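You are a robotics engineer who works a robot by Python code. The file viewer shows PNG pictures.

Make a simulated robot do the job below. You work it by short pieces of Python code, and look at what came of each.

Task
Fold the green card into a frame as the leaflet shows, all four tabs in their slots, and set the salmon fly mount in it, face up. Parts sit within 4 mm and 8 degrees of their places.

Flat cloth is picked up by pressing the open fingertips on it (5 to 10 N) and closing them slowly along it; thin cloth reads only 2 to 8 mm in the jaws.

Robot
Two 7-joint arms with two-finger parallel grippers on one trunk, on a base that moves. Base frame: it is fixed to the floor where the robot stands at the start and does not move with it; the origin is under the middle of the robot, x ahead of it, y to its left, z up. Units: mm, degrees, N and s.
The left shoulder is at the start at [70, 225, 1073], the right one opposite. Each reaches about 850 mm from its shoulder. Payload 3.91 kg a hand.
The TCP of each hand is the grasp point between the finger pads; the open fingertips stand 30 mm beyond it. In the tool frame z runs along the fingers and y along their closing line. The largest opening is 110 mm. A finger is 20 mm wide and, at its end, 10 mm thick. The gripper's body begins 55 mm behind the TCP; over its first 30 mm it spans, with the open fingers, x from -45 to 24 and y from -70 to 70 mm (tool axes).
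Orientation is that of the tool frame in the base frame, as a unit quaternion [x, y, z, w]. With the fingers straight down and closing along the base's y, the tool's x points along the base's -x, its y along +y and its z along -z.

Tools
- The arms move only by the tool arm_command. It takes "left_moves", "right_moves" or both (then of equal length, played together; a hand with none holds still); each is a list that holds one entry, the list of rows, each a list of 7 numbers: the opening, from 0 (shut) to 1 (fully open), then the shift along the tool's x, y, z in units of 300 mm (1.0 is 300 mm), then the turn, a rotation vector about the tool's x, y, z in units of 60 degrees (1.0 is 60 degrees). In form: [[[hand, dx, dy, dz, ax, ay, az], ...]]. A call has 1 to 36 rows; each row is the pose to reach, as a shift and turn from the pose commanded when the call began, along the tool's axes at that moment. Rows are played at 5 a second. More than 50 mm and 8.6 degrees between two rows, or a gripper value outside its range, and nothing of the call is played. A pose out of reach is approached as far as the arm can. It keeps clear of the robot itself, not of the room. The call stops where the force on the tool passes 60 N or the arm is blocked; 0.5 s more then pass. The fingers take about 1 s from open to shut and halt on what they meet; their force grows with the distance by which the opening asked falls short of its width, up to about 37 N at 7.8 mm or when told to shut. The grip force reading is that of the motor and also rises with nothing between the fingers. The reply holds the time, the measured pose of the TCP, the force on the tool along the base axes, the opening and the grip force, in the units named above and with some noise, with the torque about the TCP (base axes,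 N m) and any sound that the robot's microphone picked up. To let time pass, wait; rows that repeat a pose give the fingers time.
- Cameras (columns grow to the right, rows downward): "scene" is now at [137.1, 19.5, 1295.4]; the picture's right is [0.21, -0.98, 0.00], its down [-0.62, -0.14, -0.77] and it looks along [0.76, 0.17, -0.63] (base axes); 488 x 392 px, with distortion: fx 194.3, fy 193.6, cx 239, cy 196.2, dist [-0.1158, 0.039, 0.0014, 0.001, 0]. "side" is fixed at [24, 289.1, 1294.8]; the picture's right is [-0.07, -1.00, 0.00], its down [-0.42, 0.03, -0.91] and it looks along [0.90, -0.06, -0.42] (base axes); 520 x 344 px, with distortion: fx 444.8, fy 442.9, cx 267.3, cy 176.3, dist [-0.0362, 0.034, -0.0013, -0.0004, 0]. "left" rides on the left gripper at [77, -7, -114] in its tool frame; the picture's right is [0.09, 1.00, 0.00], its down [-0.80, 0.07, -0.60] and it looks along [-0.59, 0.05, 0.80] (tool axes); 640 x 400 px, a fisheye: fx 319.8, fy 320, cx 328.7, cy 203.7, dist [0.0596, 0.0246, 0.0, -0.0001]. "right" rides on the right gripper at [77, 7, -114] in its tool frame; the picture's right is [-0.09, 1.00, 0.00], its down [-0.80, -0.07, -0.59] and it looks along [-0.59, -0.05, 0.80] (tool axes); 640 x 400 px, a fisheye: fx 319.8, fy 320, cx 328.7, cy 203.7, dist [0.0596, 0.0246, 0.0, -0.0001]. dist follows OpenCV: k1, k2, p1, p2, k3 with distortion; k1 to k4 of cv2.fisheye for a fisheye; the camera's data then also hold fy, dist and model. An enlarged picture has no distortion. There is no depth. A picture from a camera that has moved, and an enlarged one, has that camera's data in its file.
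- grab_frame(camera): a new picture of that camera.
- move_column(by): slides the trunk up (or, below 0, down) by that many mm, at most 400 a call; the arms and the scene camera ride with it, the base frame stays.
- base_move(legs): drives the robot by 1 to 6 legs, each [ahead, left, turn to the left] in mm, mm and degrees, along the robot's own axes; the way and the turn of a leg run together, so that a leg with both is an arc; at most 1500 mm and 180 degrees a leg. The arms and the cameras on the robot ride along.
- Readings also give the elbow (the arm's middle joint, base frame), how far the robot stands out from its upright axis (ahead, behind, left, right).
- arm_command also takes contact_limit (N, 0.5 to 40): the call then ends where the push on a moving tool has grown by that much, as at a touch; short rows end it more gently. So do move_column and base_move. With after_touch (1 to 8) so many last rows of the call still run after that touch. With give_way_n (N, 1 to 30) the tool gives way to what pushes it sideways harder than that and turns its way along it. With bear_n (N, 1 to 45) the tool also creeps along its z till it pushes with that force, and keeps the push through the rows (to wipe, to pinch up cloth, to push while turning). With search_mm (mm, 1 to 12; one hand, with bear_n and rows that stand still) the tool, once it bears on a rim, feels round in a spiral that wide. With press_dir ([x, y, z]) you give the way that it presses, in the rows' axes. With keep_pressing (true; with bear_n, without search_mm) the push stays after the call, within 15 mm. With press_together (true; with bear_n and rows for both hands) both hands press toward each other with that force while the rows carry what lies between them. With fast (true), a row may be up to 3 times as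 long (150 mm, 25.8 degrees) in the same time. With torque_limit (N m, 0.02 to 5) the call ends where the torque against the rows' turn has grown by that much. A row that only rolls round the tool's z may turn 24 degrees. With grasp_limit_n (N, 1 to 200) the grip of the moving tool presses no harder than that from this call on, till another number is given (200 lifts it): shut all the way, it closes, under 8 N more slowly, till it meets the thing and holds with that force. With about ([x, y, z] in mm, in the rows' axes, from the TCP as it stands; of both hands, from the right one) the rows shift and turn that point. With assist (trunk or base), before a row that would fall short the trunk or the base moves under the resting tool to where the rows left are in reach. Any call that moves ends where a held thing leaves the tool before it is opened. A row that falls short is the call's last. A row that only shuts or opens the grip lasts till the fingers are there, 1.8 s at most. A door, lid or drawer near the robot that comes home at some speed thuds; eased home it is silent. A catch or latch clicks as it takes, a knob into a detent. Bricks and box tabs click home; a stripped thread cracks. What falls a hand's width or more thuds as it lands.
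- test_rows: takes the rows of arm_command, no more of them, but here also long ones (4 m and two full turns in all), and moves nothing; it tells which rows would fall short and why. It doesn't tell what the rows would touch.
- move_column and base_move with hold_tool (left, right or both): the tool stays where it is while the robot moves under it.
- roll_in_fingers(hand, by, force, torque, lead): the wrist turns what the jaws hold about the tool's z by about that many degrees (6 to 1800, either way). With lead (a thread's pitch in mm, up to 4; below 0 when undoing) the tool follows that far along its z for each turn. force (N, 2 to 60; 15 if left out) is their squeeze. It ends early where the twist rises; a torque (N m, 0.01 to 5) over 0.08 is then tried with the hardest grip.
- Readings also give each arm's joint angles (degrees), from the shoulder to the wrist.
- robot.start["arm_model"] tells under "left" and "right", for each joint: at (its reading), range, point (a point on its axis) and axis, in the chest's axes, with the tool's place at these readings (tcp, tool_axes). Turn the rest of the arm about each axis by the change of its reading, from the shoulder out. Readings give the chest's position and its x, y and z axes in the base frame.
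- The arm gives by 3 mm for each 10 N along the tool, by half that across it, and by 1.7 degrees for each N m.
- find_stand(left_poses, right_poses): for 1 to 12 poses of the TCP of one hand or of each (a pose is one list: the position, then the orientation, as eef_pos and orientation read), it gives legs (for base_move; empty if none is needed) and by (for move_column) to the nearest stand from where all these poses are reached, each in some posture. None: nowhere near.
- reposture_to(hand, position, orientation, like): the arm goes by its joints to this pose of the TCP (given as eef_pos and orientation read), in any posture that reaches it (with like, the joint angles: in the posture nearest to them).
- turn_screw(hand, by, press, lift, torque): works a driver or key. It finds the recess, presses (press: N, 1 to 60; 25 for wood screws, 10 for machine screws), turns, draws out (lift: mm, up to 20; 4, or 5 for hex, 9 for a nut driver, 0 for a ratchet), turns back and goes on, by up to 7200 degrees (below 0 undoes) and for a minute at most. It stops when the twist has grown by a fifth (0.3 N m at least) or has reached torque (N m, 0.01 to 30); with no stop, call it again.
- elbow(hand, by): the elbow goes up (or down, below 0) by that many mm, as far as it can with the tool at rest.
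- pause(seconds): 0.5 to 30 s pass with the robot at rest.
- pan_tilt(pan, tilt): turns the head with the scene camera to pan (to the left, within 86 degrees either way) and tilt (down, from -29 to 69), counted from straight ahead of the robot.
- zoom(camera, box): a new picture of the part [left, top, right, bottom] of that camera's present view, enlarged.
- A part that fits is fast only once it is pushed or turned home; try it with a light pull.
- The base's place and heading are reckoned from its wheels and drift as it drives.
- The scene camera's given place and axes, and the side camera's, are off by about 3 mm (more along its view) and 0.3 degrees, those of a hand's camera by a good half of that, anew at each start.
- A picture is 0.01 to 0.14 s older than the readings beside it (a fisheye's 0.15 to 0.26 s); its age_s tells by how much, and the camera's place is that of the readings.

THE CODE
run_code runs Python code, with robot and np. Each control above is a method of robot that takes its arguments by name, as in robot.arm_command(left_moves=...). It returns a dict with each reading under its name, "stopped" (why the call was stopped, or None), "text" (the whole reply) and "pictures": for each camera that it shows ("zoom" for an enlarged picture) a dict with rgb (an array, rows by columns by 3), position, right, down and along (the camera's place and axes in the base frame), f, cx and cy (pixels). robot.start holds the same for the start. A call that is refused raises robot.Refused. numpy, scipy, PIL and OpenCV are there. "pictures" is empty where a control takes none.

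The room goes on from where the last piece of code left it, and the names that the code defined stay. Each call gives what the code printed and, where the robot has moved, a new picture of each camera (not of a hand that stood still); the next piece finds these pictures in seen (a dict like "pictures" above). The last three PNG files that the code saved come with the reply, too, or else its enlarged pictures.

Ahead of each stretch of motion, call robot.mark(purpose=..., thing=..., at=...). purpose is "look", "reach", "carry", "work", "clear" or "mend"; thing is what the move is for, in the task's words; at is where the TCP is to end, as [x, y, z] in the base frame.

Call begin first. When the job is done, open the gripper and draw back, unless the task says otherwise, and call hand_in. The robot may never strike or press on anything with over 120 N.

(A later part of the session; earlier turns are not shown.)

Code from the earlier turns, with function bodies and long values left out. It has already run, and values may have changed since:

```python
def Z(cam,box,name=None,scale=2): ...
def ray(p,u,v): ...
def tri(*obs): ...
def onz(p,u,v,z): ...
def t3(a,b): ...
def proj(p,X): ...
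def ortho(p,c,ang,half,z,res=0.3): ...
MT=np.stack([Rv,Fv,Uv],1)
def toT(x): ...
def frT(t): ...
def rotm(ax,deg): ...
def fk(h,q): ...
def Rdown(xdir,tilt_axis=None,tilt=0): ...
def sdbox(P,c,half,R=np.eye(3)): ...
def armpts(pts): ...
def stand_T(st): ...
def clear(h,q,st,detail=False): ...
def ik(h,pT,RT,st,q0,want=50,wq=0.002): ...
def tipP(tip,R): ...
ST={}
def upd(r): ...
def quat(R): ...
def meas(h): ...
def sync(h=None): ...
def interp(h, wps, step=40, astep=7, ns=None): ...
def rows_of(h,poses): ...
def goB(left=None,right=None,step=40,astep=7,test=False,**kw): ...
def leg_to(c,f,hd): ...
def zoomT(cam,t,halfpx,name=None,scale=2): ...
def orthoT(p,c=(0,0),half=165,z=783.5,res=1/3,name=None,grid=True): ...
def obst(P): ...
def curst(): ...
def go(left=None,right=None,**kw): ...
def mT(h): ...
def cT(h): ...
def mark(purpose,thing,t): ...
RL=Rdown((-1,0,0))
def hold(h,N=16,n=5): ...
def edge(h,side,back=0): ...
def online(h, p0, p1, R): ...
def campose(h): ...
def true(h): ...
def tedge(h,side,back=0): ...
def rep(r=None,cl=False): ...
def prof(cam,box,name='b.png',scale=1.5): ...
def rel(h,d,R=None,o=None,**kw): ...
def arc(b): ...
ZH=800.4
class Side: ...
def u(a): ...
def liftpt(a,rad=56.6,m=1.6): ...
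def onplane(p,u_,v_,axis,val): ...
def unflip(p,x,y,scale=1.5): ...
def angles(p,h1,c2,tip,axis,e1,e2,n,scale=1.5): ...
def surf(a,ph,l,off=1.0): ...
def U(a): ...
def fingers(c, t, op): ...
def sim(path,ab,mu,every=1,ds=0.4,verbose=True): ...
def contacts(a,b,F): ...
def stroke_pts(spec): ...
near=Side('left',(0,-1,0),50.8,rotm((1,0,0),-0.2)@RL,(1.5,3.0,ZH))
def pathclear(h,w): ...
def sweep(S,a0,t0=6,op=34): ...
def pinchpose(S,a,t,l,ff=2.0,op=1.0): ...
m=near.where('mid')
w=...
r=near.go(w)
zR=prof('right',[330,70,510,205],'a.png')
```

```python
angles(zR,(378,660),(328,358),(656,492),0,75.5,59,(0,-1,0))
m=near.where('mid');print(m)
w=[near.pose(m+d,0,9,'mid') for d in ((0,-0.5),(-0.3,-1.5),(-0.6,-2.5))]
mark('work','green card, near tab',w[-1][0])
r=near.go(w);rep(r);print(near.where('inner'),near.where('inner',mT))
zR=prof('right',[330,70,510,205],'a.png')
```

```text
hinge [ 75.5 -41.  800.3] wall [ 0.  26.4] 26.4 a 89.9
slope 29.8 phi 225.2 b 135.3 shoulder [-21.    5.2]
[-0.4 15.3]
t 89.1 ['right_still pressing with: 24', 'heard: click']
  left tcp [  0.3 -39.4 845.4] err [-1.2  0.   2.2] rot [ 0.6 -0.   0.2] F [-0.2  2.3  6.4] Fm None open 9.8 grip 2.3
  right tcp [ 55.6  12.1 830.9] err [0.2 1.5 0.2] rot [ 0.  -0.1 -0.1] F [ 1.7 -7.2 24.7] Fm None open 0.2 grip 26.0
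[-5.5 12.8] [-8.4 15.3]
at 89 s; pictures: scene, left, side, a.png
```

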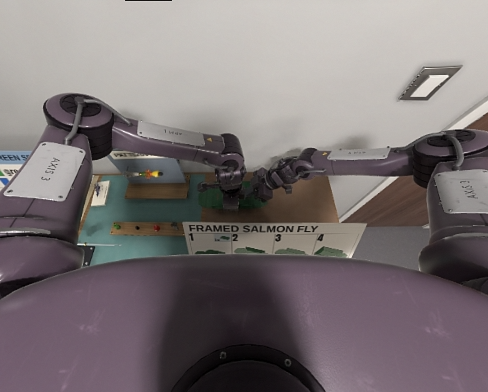

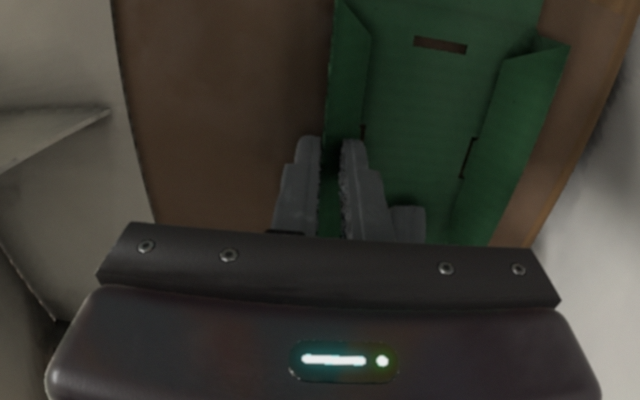

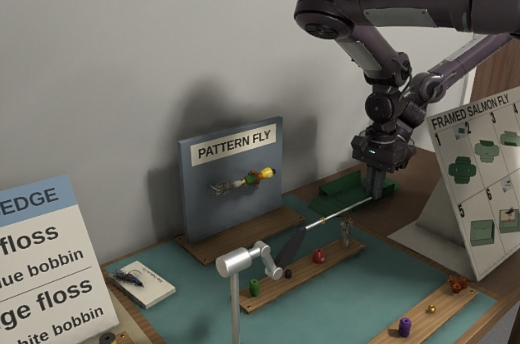

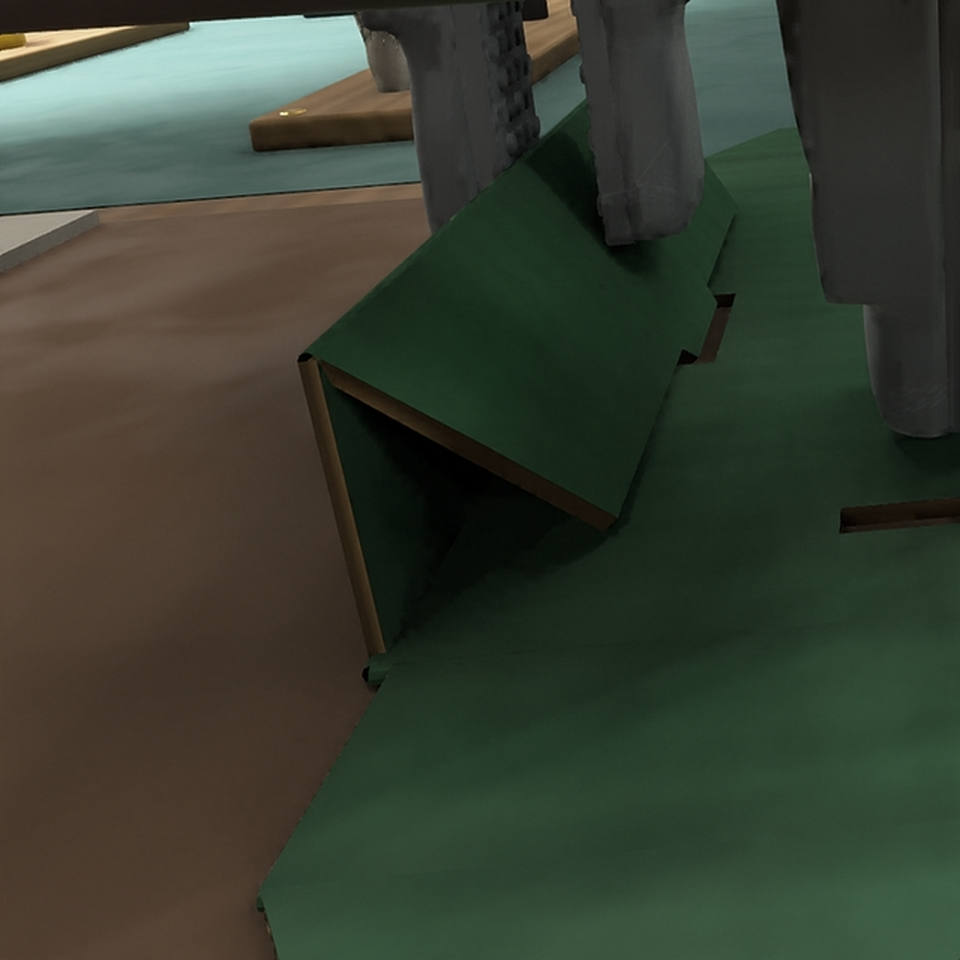

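```python
def yawR(d): return rotm((0,0,1),d)@RL
for yaw in (90,-90):
    lf=Side('left',(-1,0,0),77.4,yawR(yaw),(1.3,10.3,ZH))
    w=[near.pose((0,45),0,30,'mid'),lf.pose((61,40),-1.3,110),lf.pose((61,0),-1.3,110),lf.pose((25,50),0,110),lf.pose((13,38),0,1,'mid'),lf.pose((9,32),35,1,'mid'),lf.pose((36,40),0,34,'innerback'),lf.pose((-28,26),0,34,'innerback')]
    print(yaw,go(w,test=True,step=200,astep=60)['text'])
    q=np.array(ST['left_joint angles']);q[6]+=yaw*0.9
    for p,R,o in w[1:]:
        q,e,c=ik('left',p,R,curst(),q,want=-1000);print('  ',q,round(e,1),clear('left',q,curst(),True))
```

```text
90 every row is in reach
   [  91.6   26.6 -119.1   92.7  -60.4    0.9  155.7] 0.0 {'leaf': 154, 'wedge': 145, 'pat': 71, 'wall': 79, 'vise': 203, 'recipe': 353, 'tuft': 162}
   [  87.1   24.4 -121.1   88.   -56.5   -0.8  153.7] 0.0 {'leaf': 139, 'wedge': 143, 'pat': 66, 'wall': 78, 'vise': 188, 'recipe': 347, 'tuft': 140}
   [  91.    20.4 -116.4   90.   -63.9    1.1  159.5] 0.0 {'leaf': 155, 'wedge': 144, 'pat': 108, 'wall': 79, 'vise': 204, 'recipe': 373, 'tuft': 189}
   [  90.7   26.7 -118.5   92.1  -61.9   -0.2  155.1] 0.0 {'leaf': 153, 'wedge': 145, 'pat': 68, 'wall': 78, 'vise': 200, 'recipe': 350, 'tuft': 158}
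   [  89.4  -13.  -137.4   65.2  -81.    11.8  166.2] 0.0 {'leaf': 120, 'wedge': 138, 'pat': 161, 'wall': 79, 'vise': 225, 'recipe': 506, 'tuft': 207}
   [  95.8   32.5 -125.7   95.5  -57.2    2.1  151.9] 0.0 {'leaf': 157, 'wedge': 159, 'pat': 27, 'wall': 79, 'vise': 208, 'recipe': 348, 'tuft': 139}
   [  91.2   22.8 -121.9   90.3  -58.6    1.1  157.4] 0.0 {'leaf': 147, 'wedge': 143, 'pat': 80, 'wall': 79, 'vise': 202, 'recipe': 364, 'tuft': 159}
-90 every row is in reach
   [  93.1   25.8 -121.2   93.   -58.8    1.9  -23.3] 0.0 {'leaf': 154, 'wedge': 145, 'pat': 71, 'wall': 79, 'vise': 207, 'recipe': 359, 'tuft': 162}
   [  88.4   23.7 -123.1   88.3  -55.     0.2  -25.2] 0.0 {'leaf': 139, 'wedge': 143, 'pat': 66, 'wall': 79, 'vise': 193, 'recipe': 352, 'tuft': 140}
   [  92.5   19.7 -118.5   90.4  -62.3    2.3  -19.5] 0.0 {'leaf': 155, 'wedge': 144, 'pat': 108, 'wall': 79, 'vise': 209, 'recipe': 379, 'tuft': 189}
   [  92.2   26.  -120.6   92.4  -60.3    0.9  -24. ] 0.0 {'leaf': 153, 'wedge': 145, 'pat': 69, 'wall': 79, 'vise': 205, 'recipe': 356, 'tuft': 158}
   [  89.4  -13.  -137.4   65.2  -81.    11.8  -13.8] 0.0 {'leaf': 120, 'wedge': 138, 'pat': 161, 'wall': 79, 'vise': 225, 'recipe': 506, 'tuft': 207}
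   [  95.9   32.4 -125.8   95.5  -57.1    2.2  -28. ] 0.0 {'leaf': 157, 'wedge': 159, 'pat': 27, 'wall': 79, 'vise': 208, 'recipe': 348, 'tuft': 139}
   [  91.4   22.7 -122.2   90.3  -58.4    1.3  -22.5] 0.0 {'leaf': 147, 'wedge': 143, 'pat': 80, 'wall': 79, 'vise': 203, 'recipe': 364, 'tuft': 159}
at 89 s; pictures: scene, side
```

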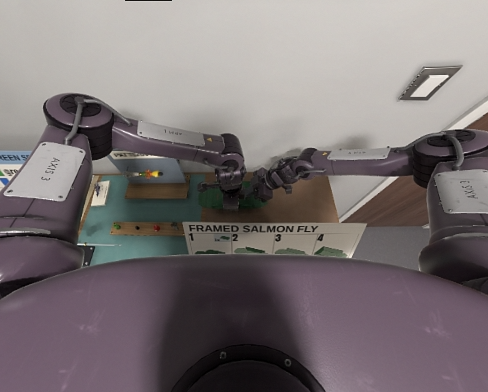

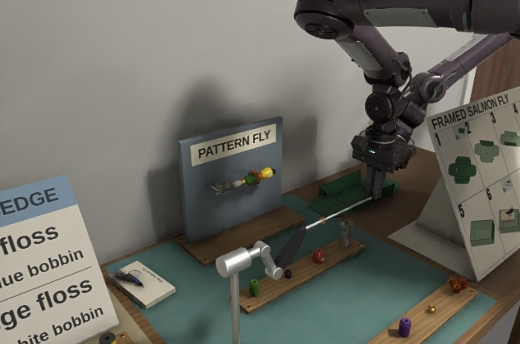

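```python
lf=Side('left',(-1,0,0),77.4,rotm((1,0,0),-0.2)@yawR(90),(1.3,10.3,ZH))
w=[near.pose(p,0,o,'mid') for p,o in (((-1,15),24),((-1,16.5),24),((-1,25),28),((-2,40),35))]
pe,Re,_=lf.pose((61.5,9),-1.4,110)
w+=[((-40,-10,880),yawR(38),70),((-72,6,874),yawR(73),105),(pe+[0,0,20],yawR(88),110),(pe,Re,110)]
mark('reach','green card, left short side',w[-1][0])
r=lf.go(w,astep=8);rep(r,True);print(lf.where(),lf.where('outer',mT))
zL=Z('left',[130,0,540,230],'c.png',1.5);orthoT(zL,c=(-70,10),half=90,z=804.5,res=0.2,name='a.png')
```

```text
t 93.1 ['right_still pressing with: 24']
  left tcp [-84.9  12.5 841. ] err [-1.6  2.1  0.2] rot [ 0.6 -0.   0.2] F [ 0.2 -0.  -0.3] Fm None open 107.7 grip 0.1
      [79.9, 28.8, -107.7, 88.2, -65.9, -7.9, 149.0] {'leaf': 141, 'wedge': 143, 'pat': 67, 'wall': 72, 'vise': 165, 'recipe': 318, 'tuft': 145}
  right tcp [ 55.6  12.4 830.9] err [0.1 1.7 0.2] rot [-0.  -0.1 -0. ] F [ 2.8 -8.6 25.1] Fm None open 0.2 grip 26.0
      [78.8, 32.9, -122.1, 87.3, -17.0, 17.5, 57.2] {'leaf': 85, 'wedge': 115, 'pat': 297, 'wall': 78, 'vise': 437, 'recipe': 715, 'tuft': 320}
[61.5  9. ] [62.7 10.2]
at 93 s; pictures: scene, left, side, c.png, a.png
```

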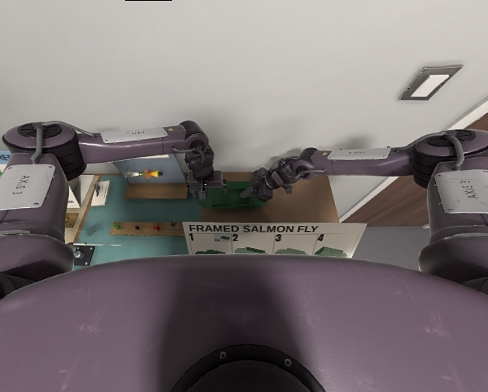

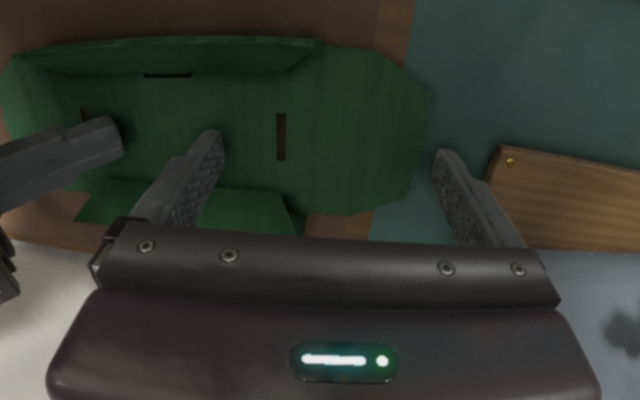

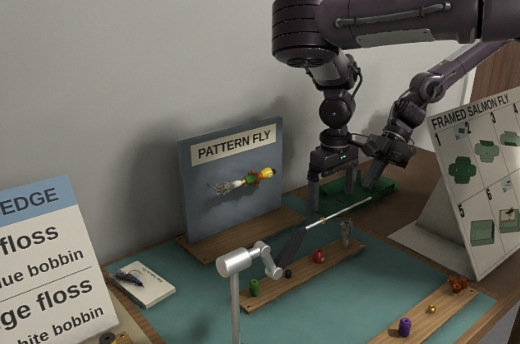

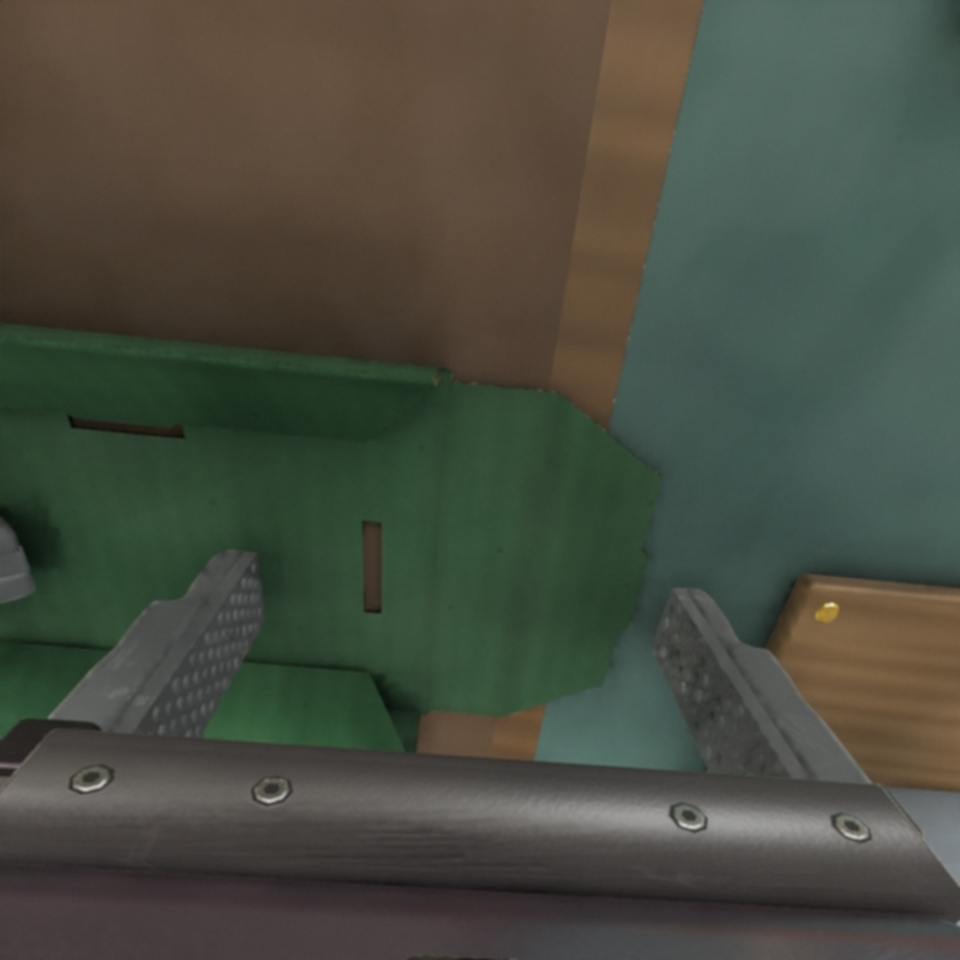

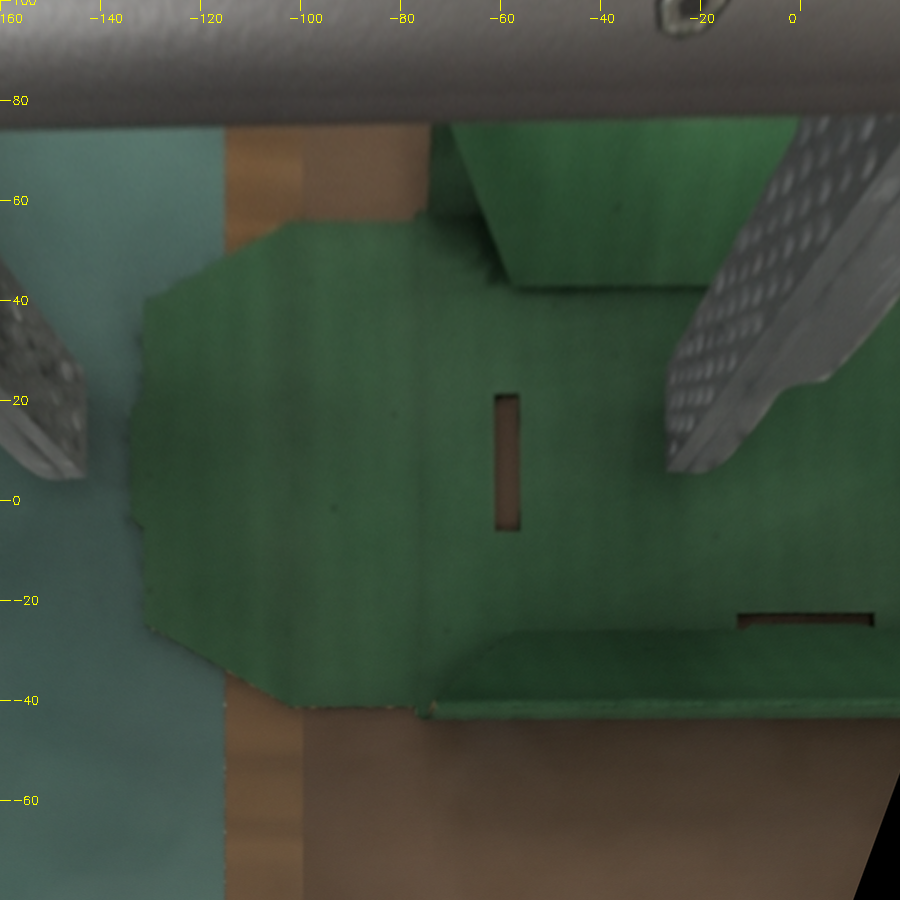

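```python
lf=Side('left',(-1,0,0),77.4,rotm((1,0,0),-0.6)@yawR(90),(2.1,7.8,ZH))
w=[lf.pose(p,-1.4,110) for p in ((61,3.5),(60,0.3),(59.3,-1.1),(58,-1.1),(56.8,-1.1))]
mark('reach','green card, left short side',w[-1][0])
r=lf.go(w);rep(r);print(lf.where(),lf.where('outer',mT),np.array(ST['left_ft_torque'])@MT*1000)
zL=Z('left',[390,120,490,190],'a.png',1.5);zD=Z('side',[290,170,376,227],'b.png',2)
```

```text
t 94.4 ['right_still pressing with: 24']
  left tcp [-81.9   8.3 830.5] err [-4.1  0.2 -0.2] rot [0.6 0.2 0.2] F [-2.2  1.1  0.1] Fm None open 107.8 grip 1.3
  right tcp [ 56.9  12.  832.4] err [1.5 1.3 1.7] rot [ 0.1  0.  -0. ] F [ 3.  -7.2 25.5] Fm None open 0.2 grip 26.2
[56.8 -1.1] [58.8 -0.4] [ -5.6  77.9 -20. ]
at 94 s; pictures: scene, left, side, a.png, b.png
```

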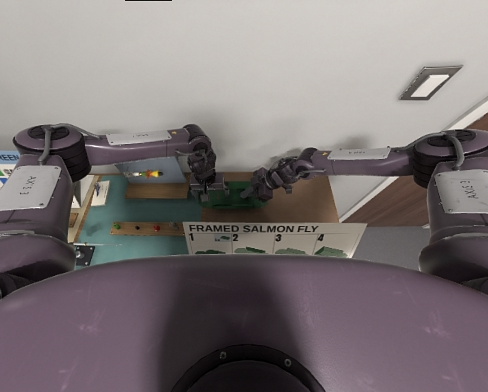

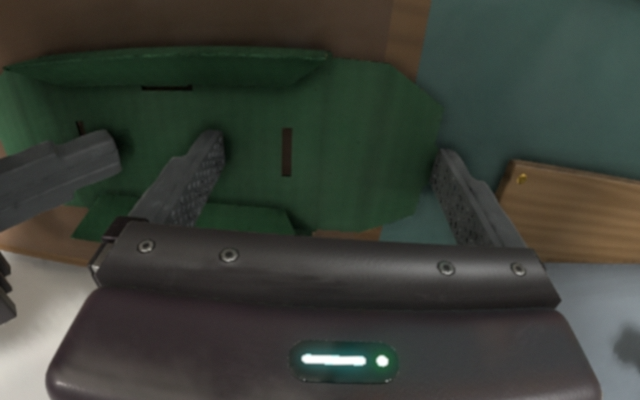

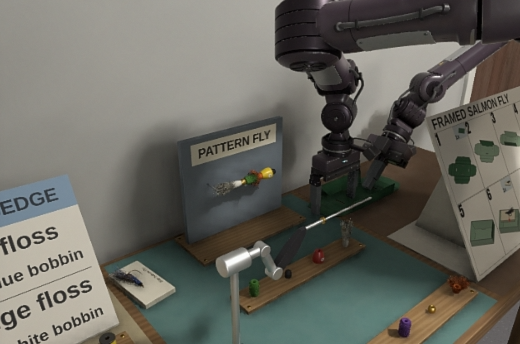

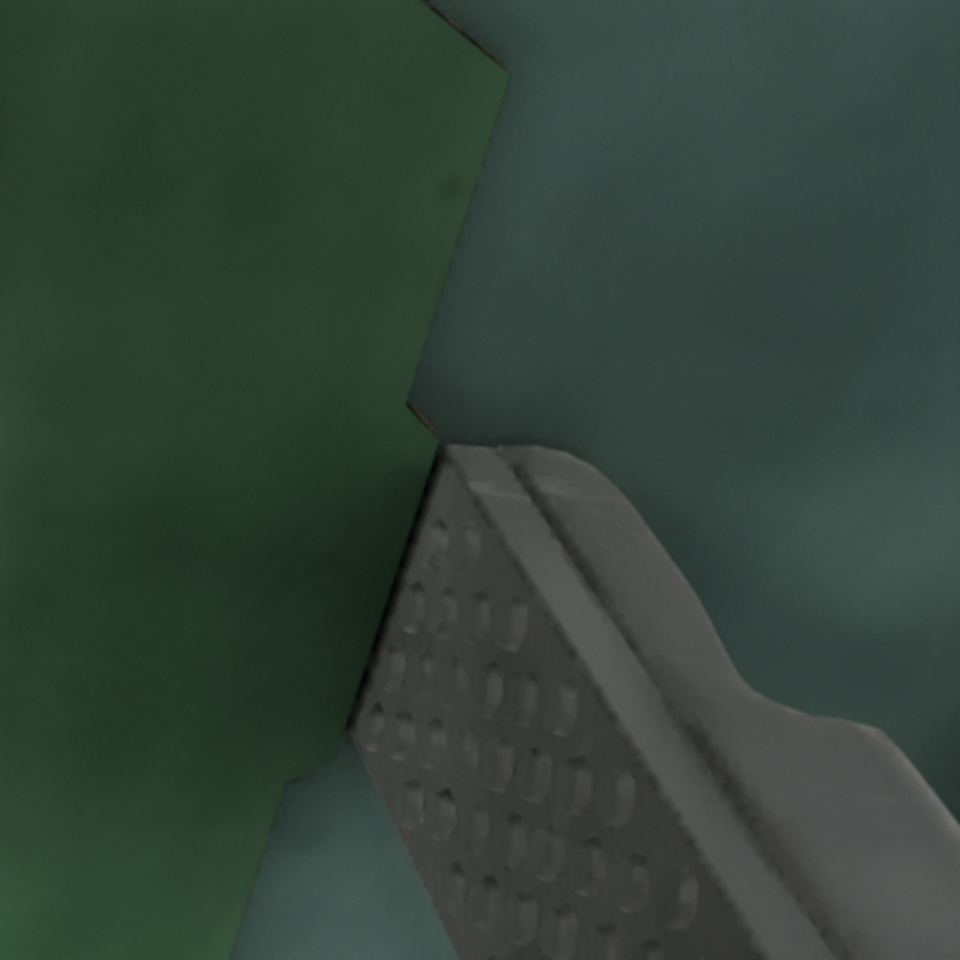

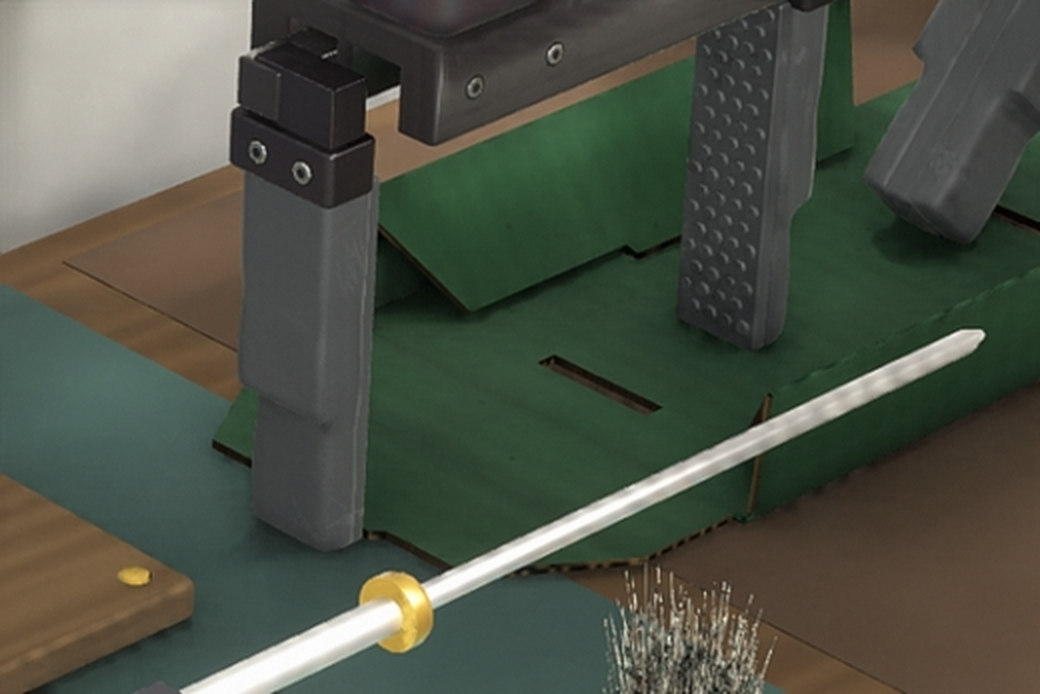

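```python
w=[lf.pose(p,-1.4,110) for p in ((56.7,-2.3),(56.0,-1.5),(55.9,0.5),(55.8,2.5),(55.7,4.5))]
mark('work','green card, left short side',w[-1][0])
r=lf.go(w);rep(r);print(lf.where(),lf.where('outer',mT),np.array(ST['left_ft_torque'])@MT*1000)
zL=Z('left',[390,120,490,190],'a.png',1.5);zD=Z('side',[290,170,376,227],'b.png',2)
```

```text
t 95.9 ['right_still pressing with: 24']
  left tcp [-81.3   7.4 834.9] err [-4.5 -0.7 -1.4] rot [0.5 0.4 0.1] F [-3.4  1.   0.6] Fm None open 108.4 grip 1.8
  right tcp [ 56.9  12.  832.4] err [1.4 1.4 1.7] rot [ 0.1 -0.  -0. ] F [ 3.9 -7.8 25.2] Fm None open 0.2 grip 25.5
[55.7  4.5] [59.3  4.4] [ -8.9 141.8 -60. ]
at 96 s; pictures: scene, left, side, a.png, b.png
```

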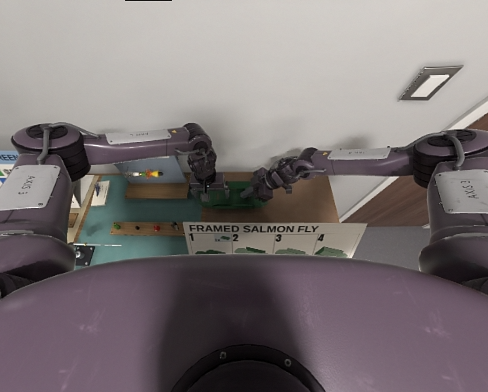

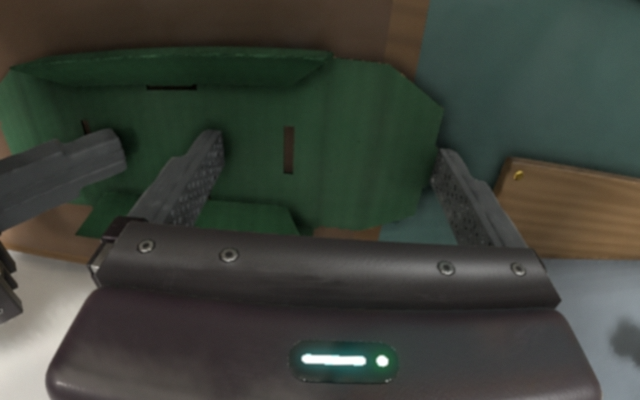

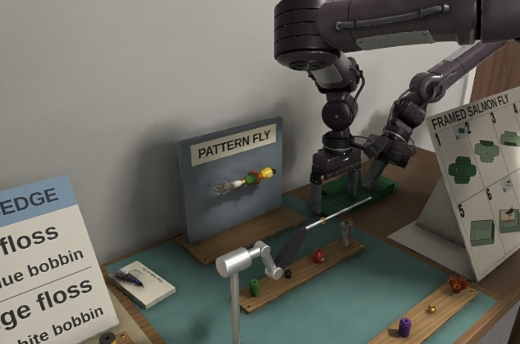

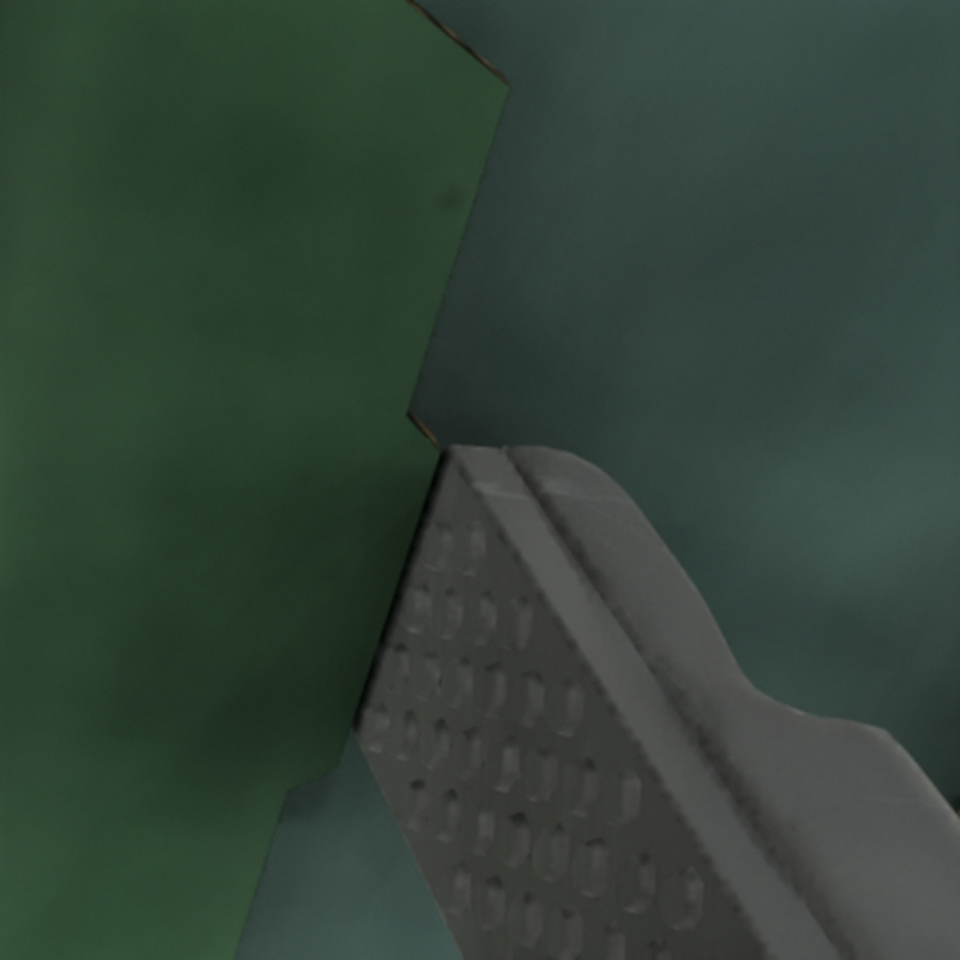

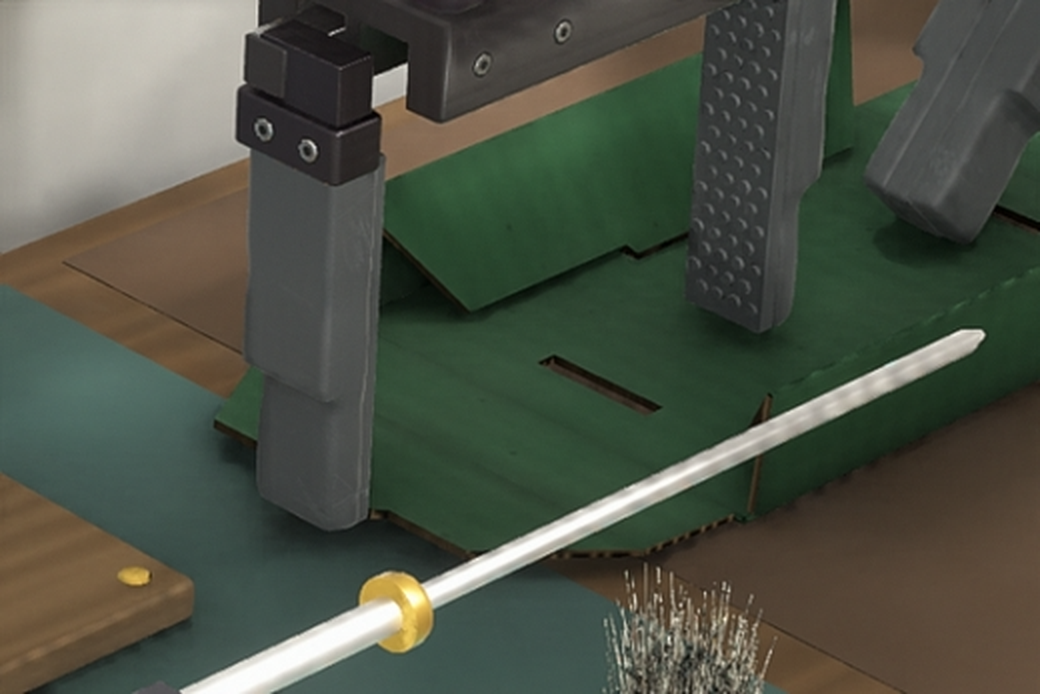

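```python
w=[lf.pose(liftpt(a,56.2,-0.5+1.2*a/65),-1.4,110) for a in (8,13,19,26,33,40,47,54,60,65)]
mark('work','green card, left short side',w[-1][0])
r=lf.go(w);rep(r,True)
zL=Z('left',[250,20,490,220],'a.png',1.5);zD=Z('side',[285,150,385,227],'b.png',2)
```

```text
t 98.1 ['right_still pressing with: 24']
  left tcp [-47.3   8.5 880.1] err [-1.6  0.4 -1.4] rot [0.5 0.2 0.2] F [-1.1 -0.2 -0.1] Fm None open 108.0 grip 0.8
      [82.9, 24.5, -104.4, 89.9, -71.7, -5.9, 155.2] {'leaf': 149, 'wedge': 141, 'pat': 107, 'wall': 75, 'vise': 178, 'recipe': 339, 'tuft': 188}
  right tcp [ 57.   12.1 832.3] err [1.5 1.5 1.6] rot [ 0.1  0.1 -0. ] F [ 2.  -7.6 25.6] Fm None open 0.2 grip 26.0
      [78.8, 32.9, -122.1, 87.2, -16.9, 17.5, 57.1] {'leaf': 86, 'wedge': 116, 'pat': 298, 'wall': 76, 'vise': 439, 'recipe': 716, 'tuft': 322}
at 98 s; pictures: scene, left, side, a.png, b.png
```

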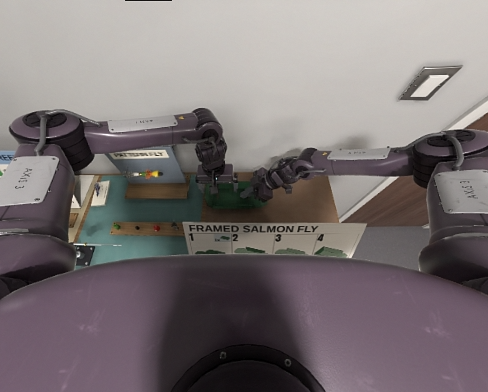

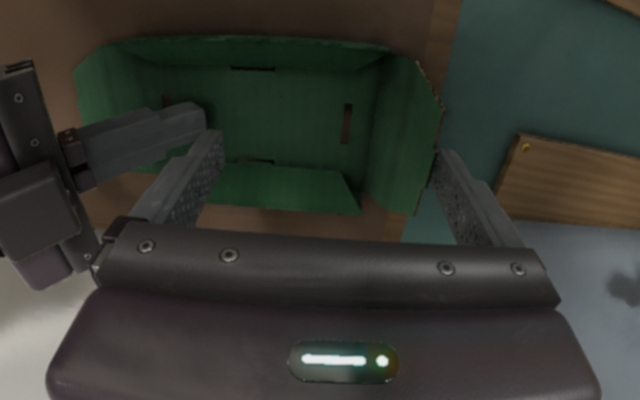

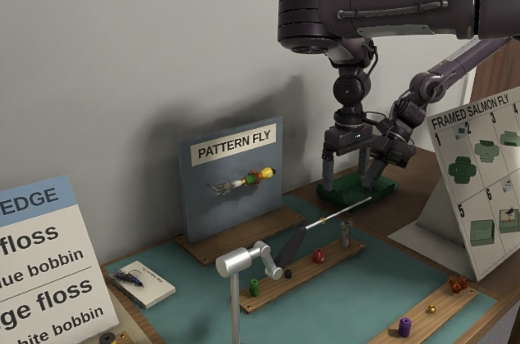

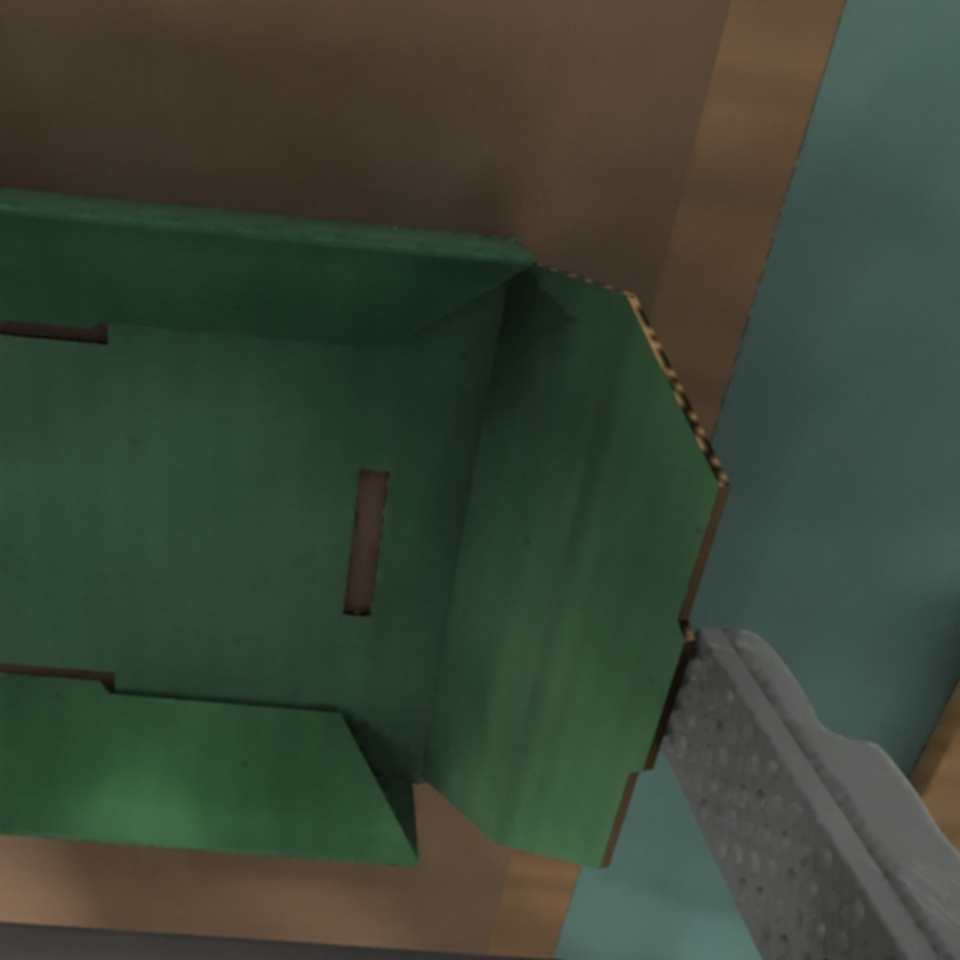

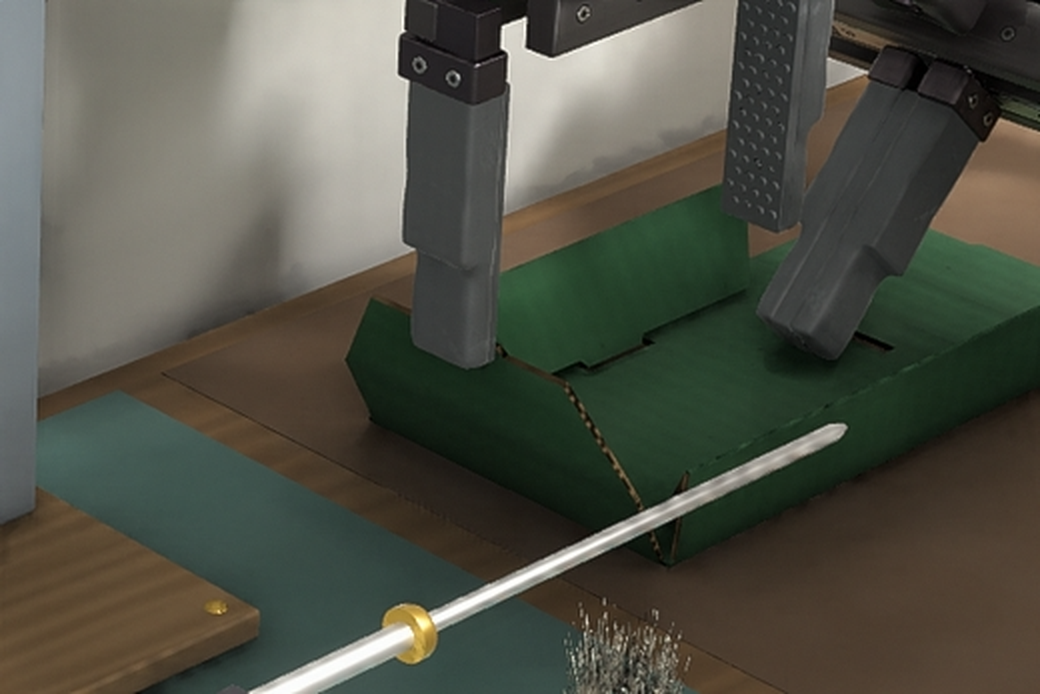

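```python
def pinchpath(S,s0=13.5):
    w=[S.pose((26.3,46),-1,110),S.pose((26.3,38.5),0,110)]
    for s,o in ((-25,88),(-17,66),(-7,45),(3,26),(10,12),(s0,1),(s0,1)): w.append(S.pose((s,38),0,o,'mid'))
    return w
w=pinchpath(lf)
mark('work','green card, left short side',w[-1][0])
r=lf.go(w);rep(r,True);print(np.array(ST['left_ft_torque'])@MT*1000)
zL=Z('left',[220,20,420,210],'a.png',1.5);zD=Z('side',[285,150,385,227],'b.png',2)
```

```text
t 100.2 ['right_still pressing with: 24']
  left tcp [-89.6   7.3 866.4] err [-0.8 -0.8 -2. ] rot [ 0.8 -0.1  0. ] F [ 1.6  0.1 -0.1] Fm None open 1.2 grip 36.9
      [81.9, 30.2, -105.7, 91.8, -70.4, -7.8, 151.1] {'leaf': 149, 'wedge': 141, 'pat': 72, 'wall': 75, 'vise': 173, 'recipe': 319, 'tuft': 156}
  right tcp [ 57.1  11.7 830.5] err [ 1.6  1.  -0.2] rot [ 0.   0.1 -0.1] F [ 0.4 -4.9 23.8] Fm None open 0.2 grip 26.2
      [78.7, 32.9, -122.1, 87.2, -16.8, 17.4, 57.1] {'leaf': 86, 'wedge': 116, 'pat': 298, 'wall': 76, 'vise': 439, 'recipe': 716, 'tuft': 321}
[  75.1 -152.5   80. ]
at 100 s; pictures: scene, left, side, a.png, b.png
```

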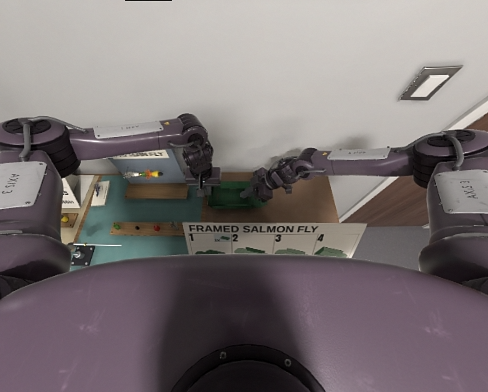

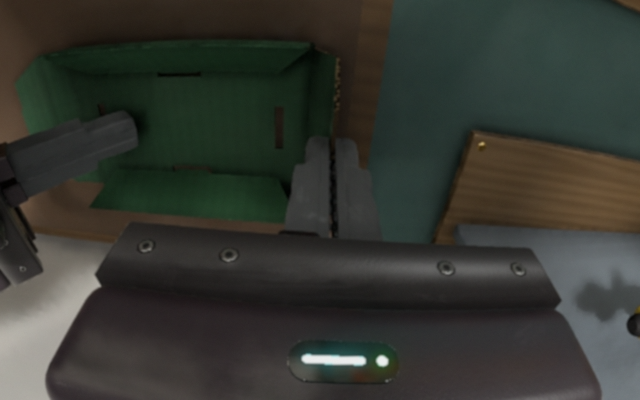

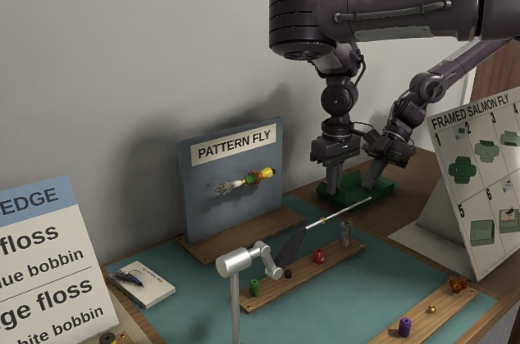

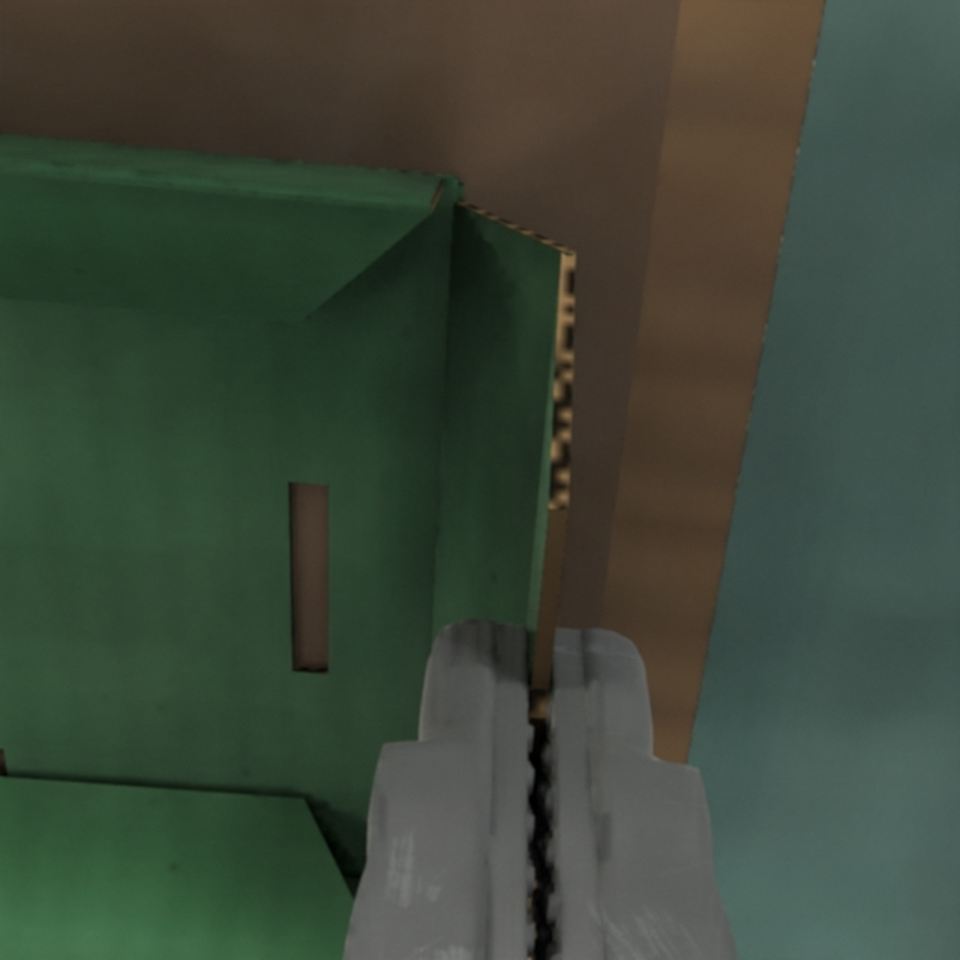

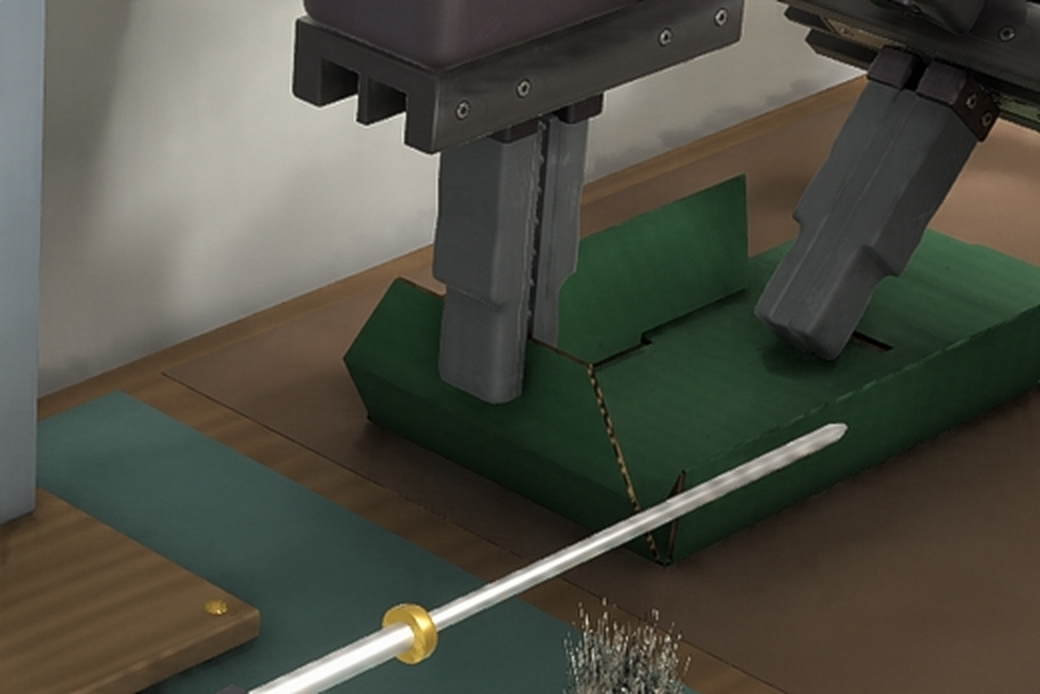

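```python
w=[pinchpose(lf,60-26*s,26*s,15.7,ff=1.3) for s in np.linspace(0,1,8)[1:]]
tr=lf.go(w,test=True);print(tr['text'])
if 'every row' in tr['text']:
    mark('work','green card, left short side',w[-1][0])
    r=lf.go(w);rep(r,True);print(np.array(ST['left_ft_torque'])@MT*1000,ST['chest position'])
    zL=Z('left',[220,20,420,210],'a.png',1.5);zD=Z('side',[285,130,415,227],'b.png',2)
```

```text
every row is in reach
t 102.2 ['right_still pressing with: 24']
  left tcp [-78.8   8.1 855.5] err [-1.  -0.   0.5] rot [ 0.6  0.  -0.2] F [ 1.  -1.1  2. ] Fm None open 1.2 grip 37.1
      [86.8, 2.0, -122.7, 74.2, -82.5, -1.9, 163.8] {'leaf': 136, 'wedge': 139, 'pat': 136, 'wall': 80, 'vise': 204, 'recipe': 436, 'tuft': 189}
  right tcp [ 57.   11.7 830.5] err [ 1.5  1.1 -0.2] rot [ 0.2  0.2 -0.1] F [-0.6 -4.8 23.6] Fm None open 0.2 grip 26.2
      [78.7, 33.0, -122.1, 87.2, -16.7, 17.3, 57.0] {'leaf': 86, 'wedge': 116, 'pat': 298, 'wall': 76, 'vise': 440, 'recipe': 717, 'tuft': 322}
[  70.8  -38.6 -110. ] [603.9, -288.4, 1272.1]
at 102 s; pictures: scene, left, side, a.png, b.png
```

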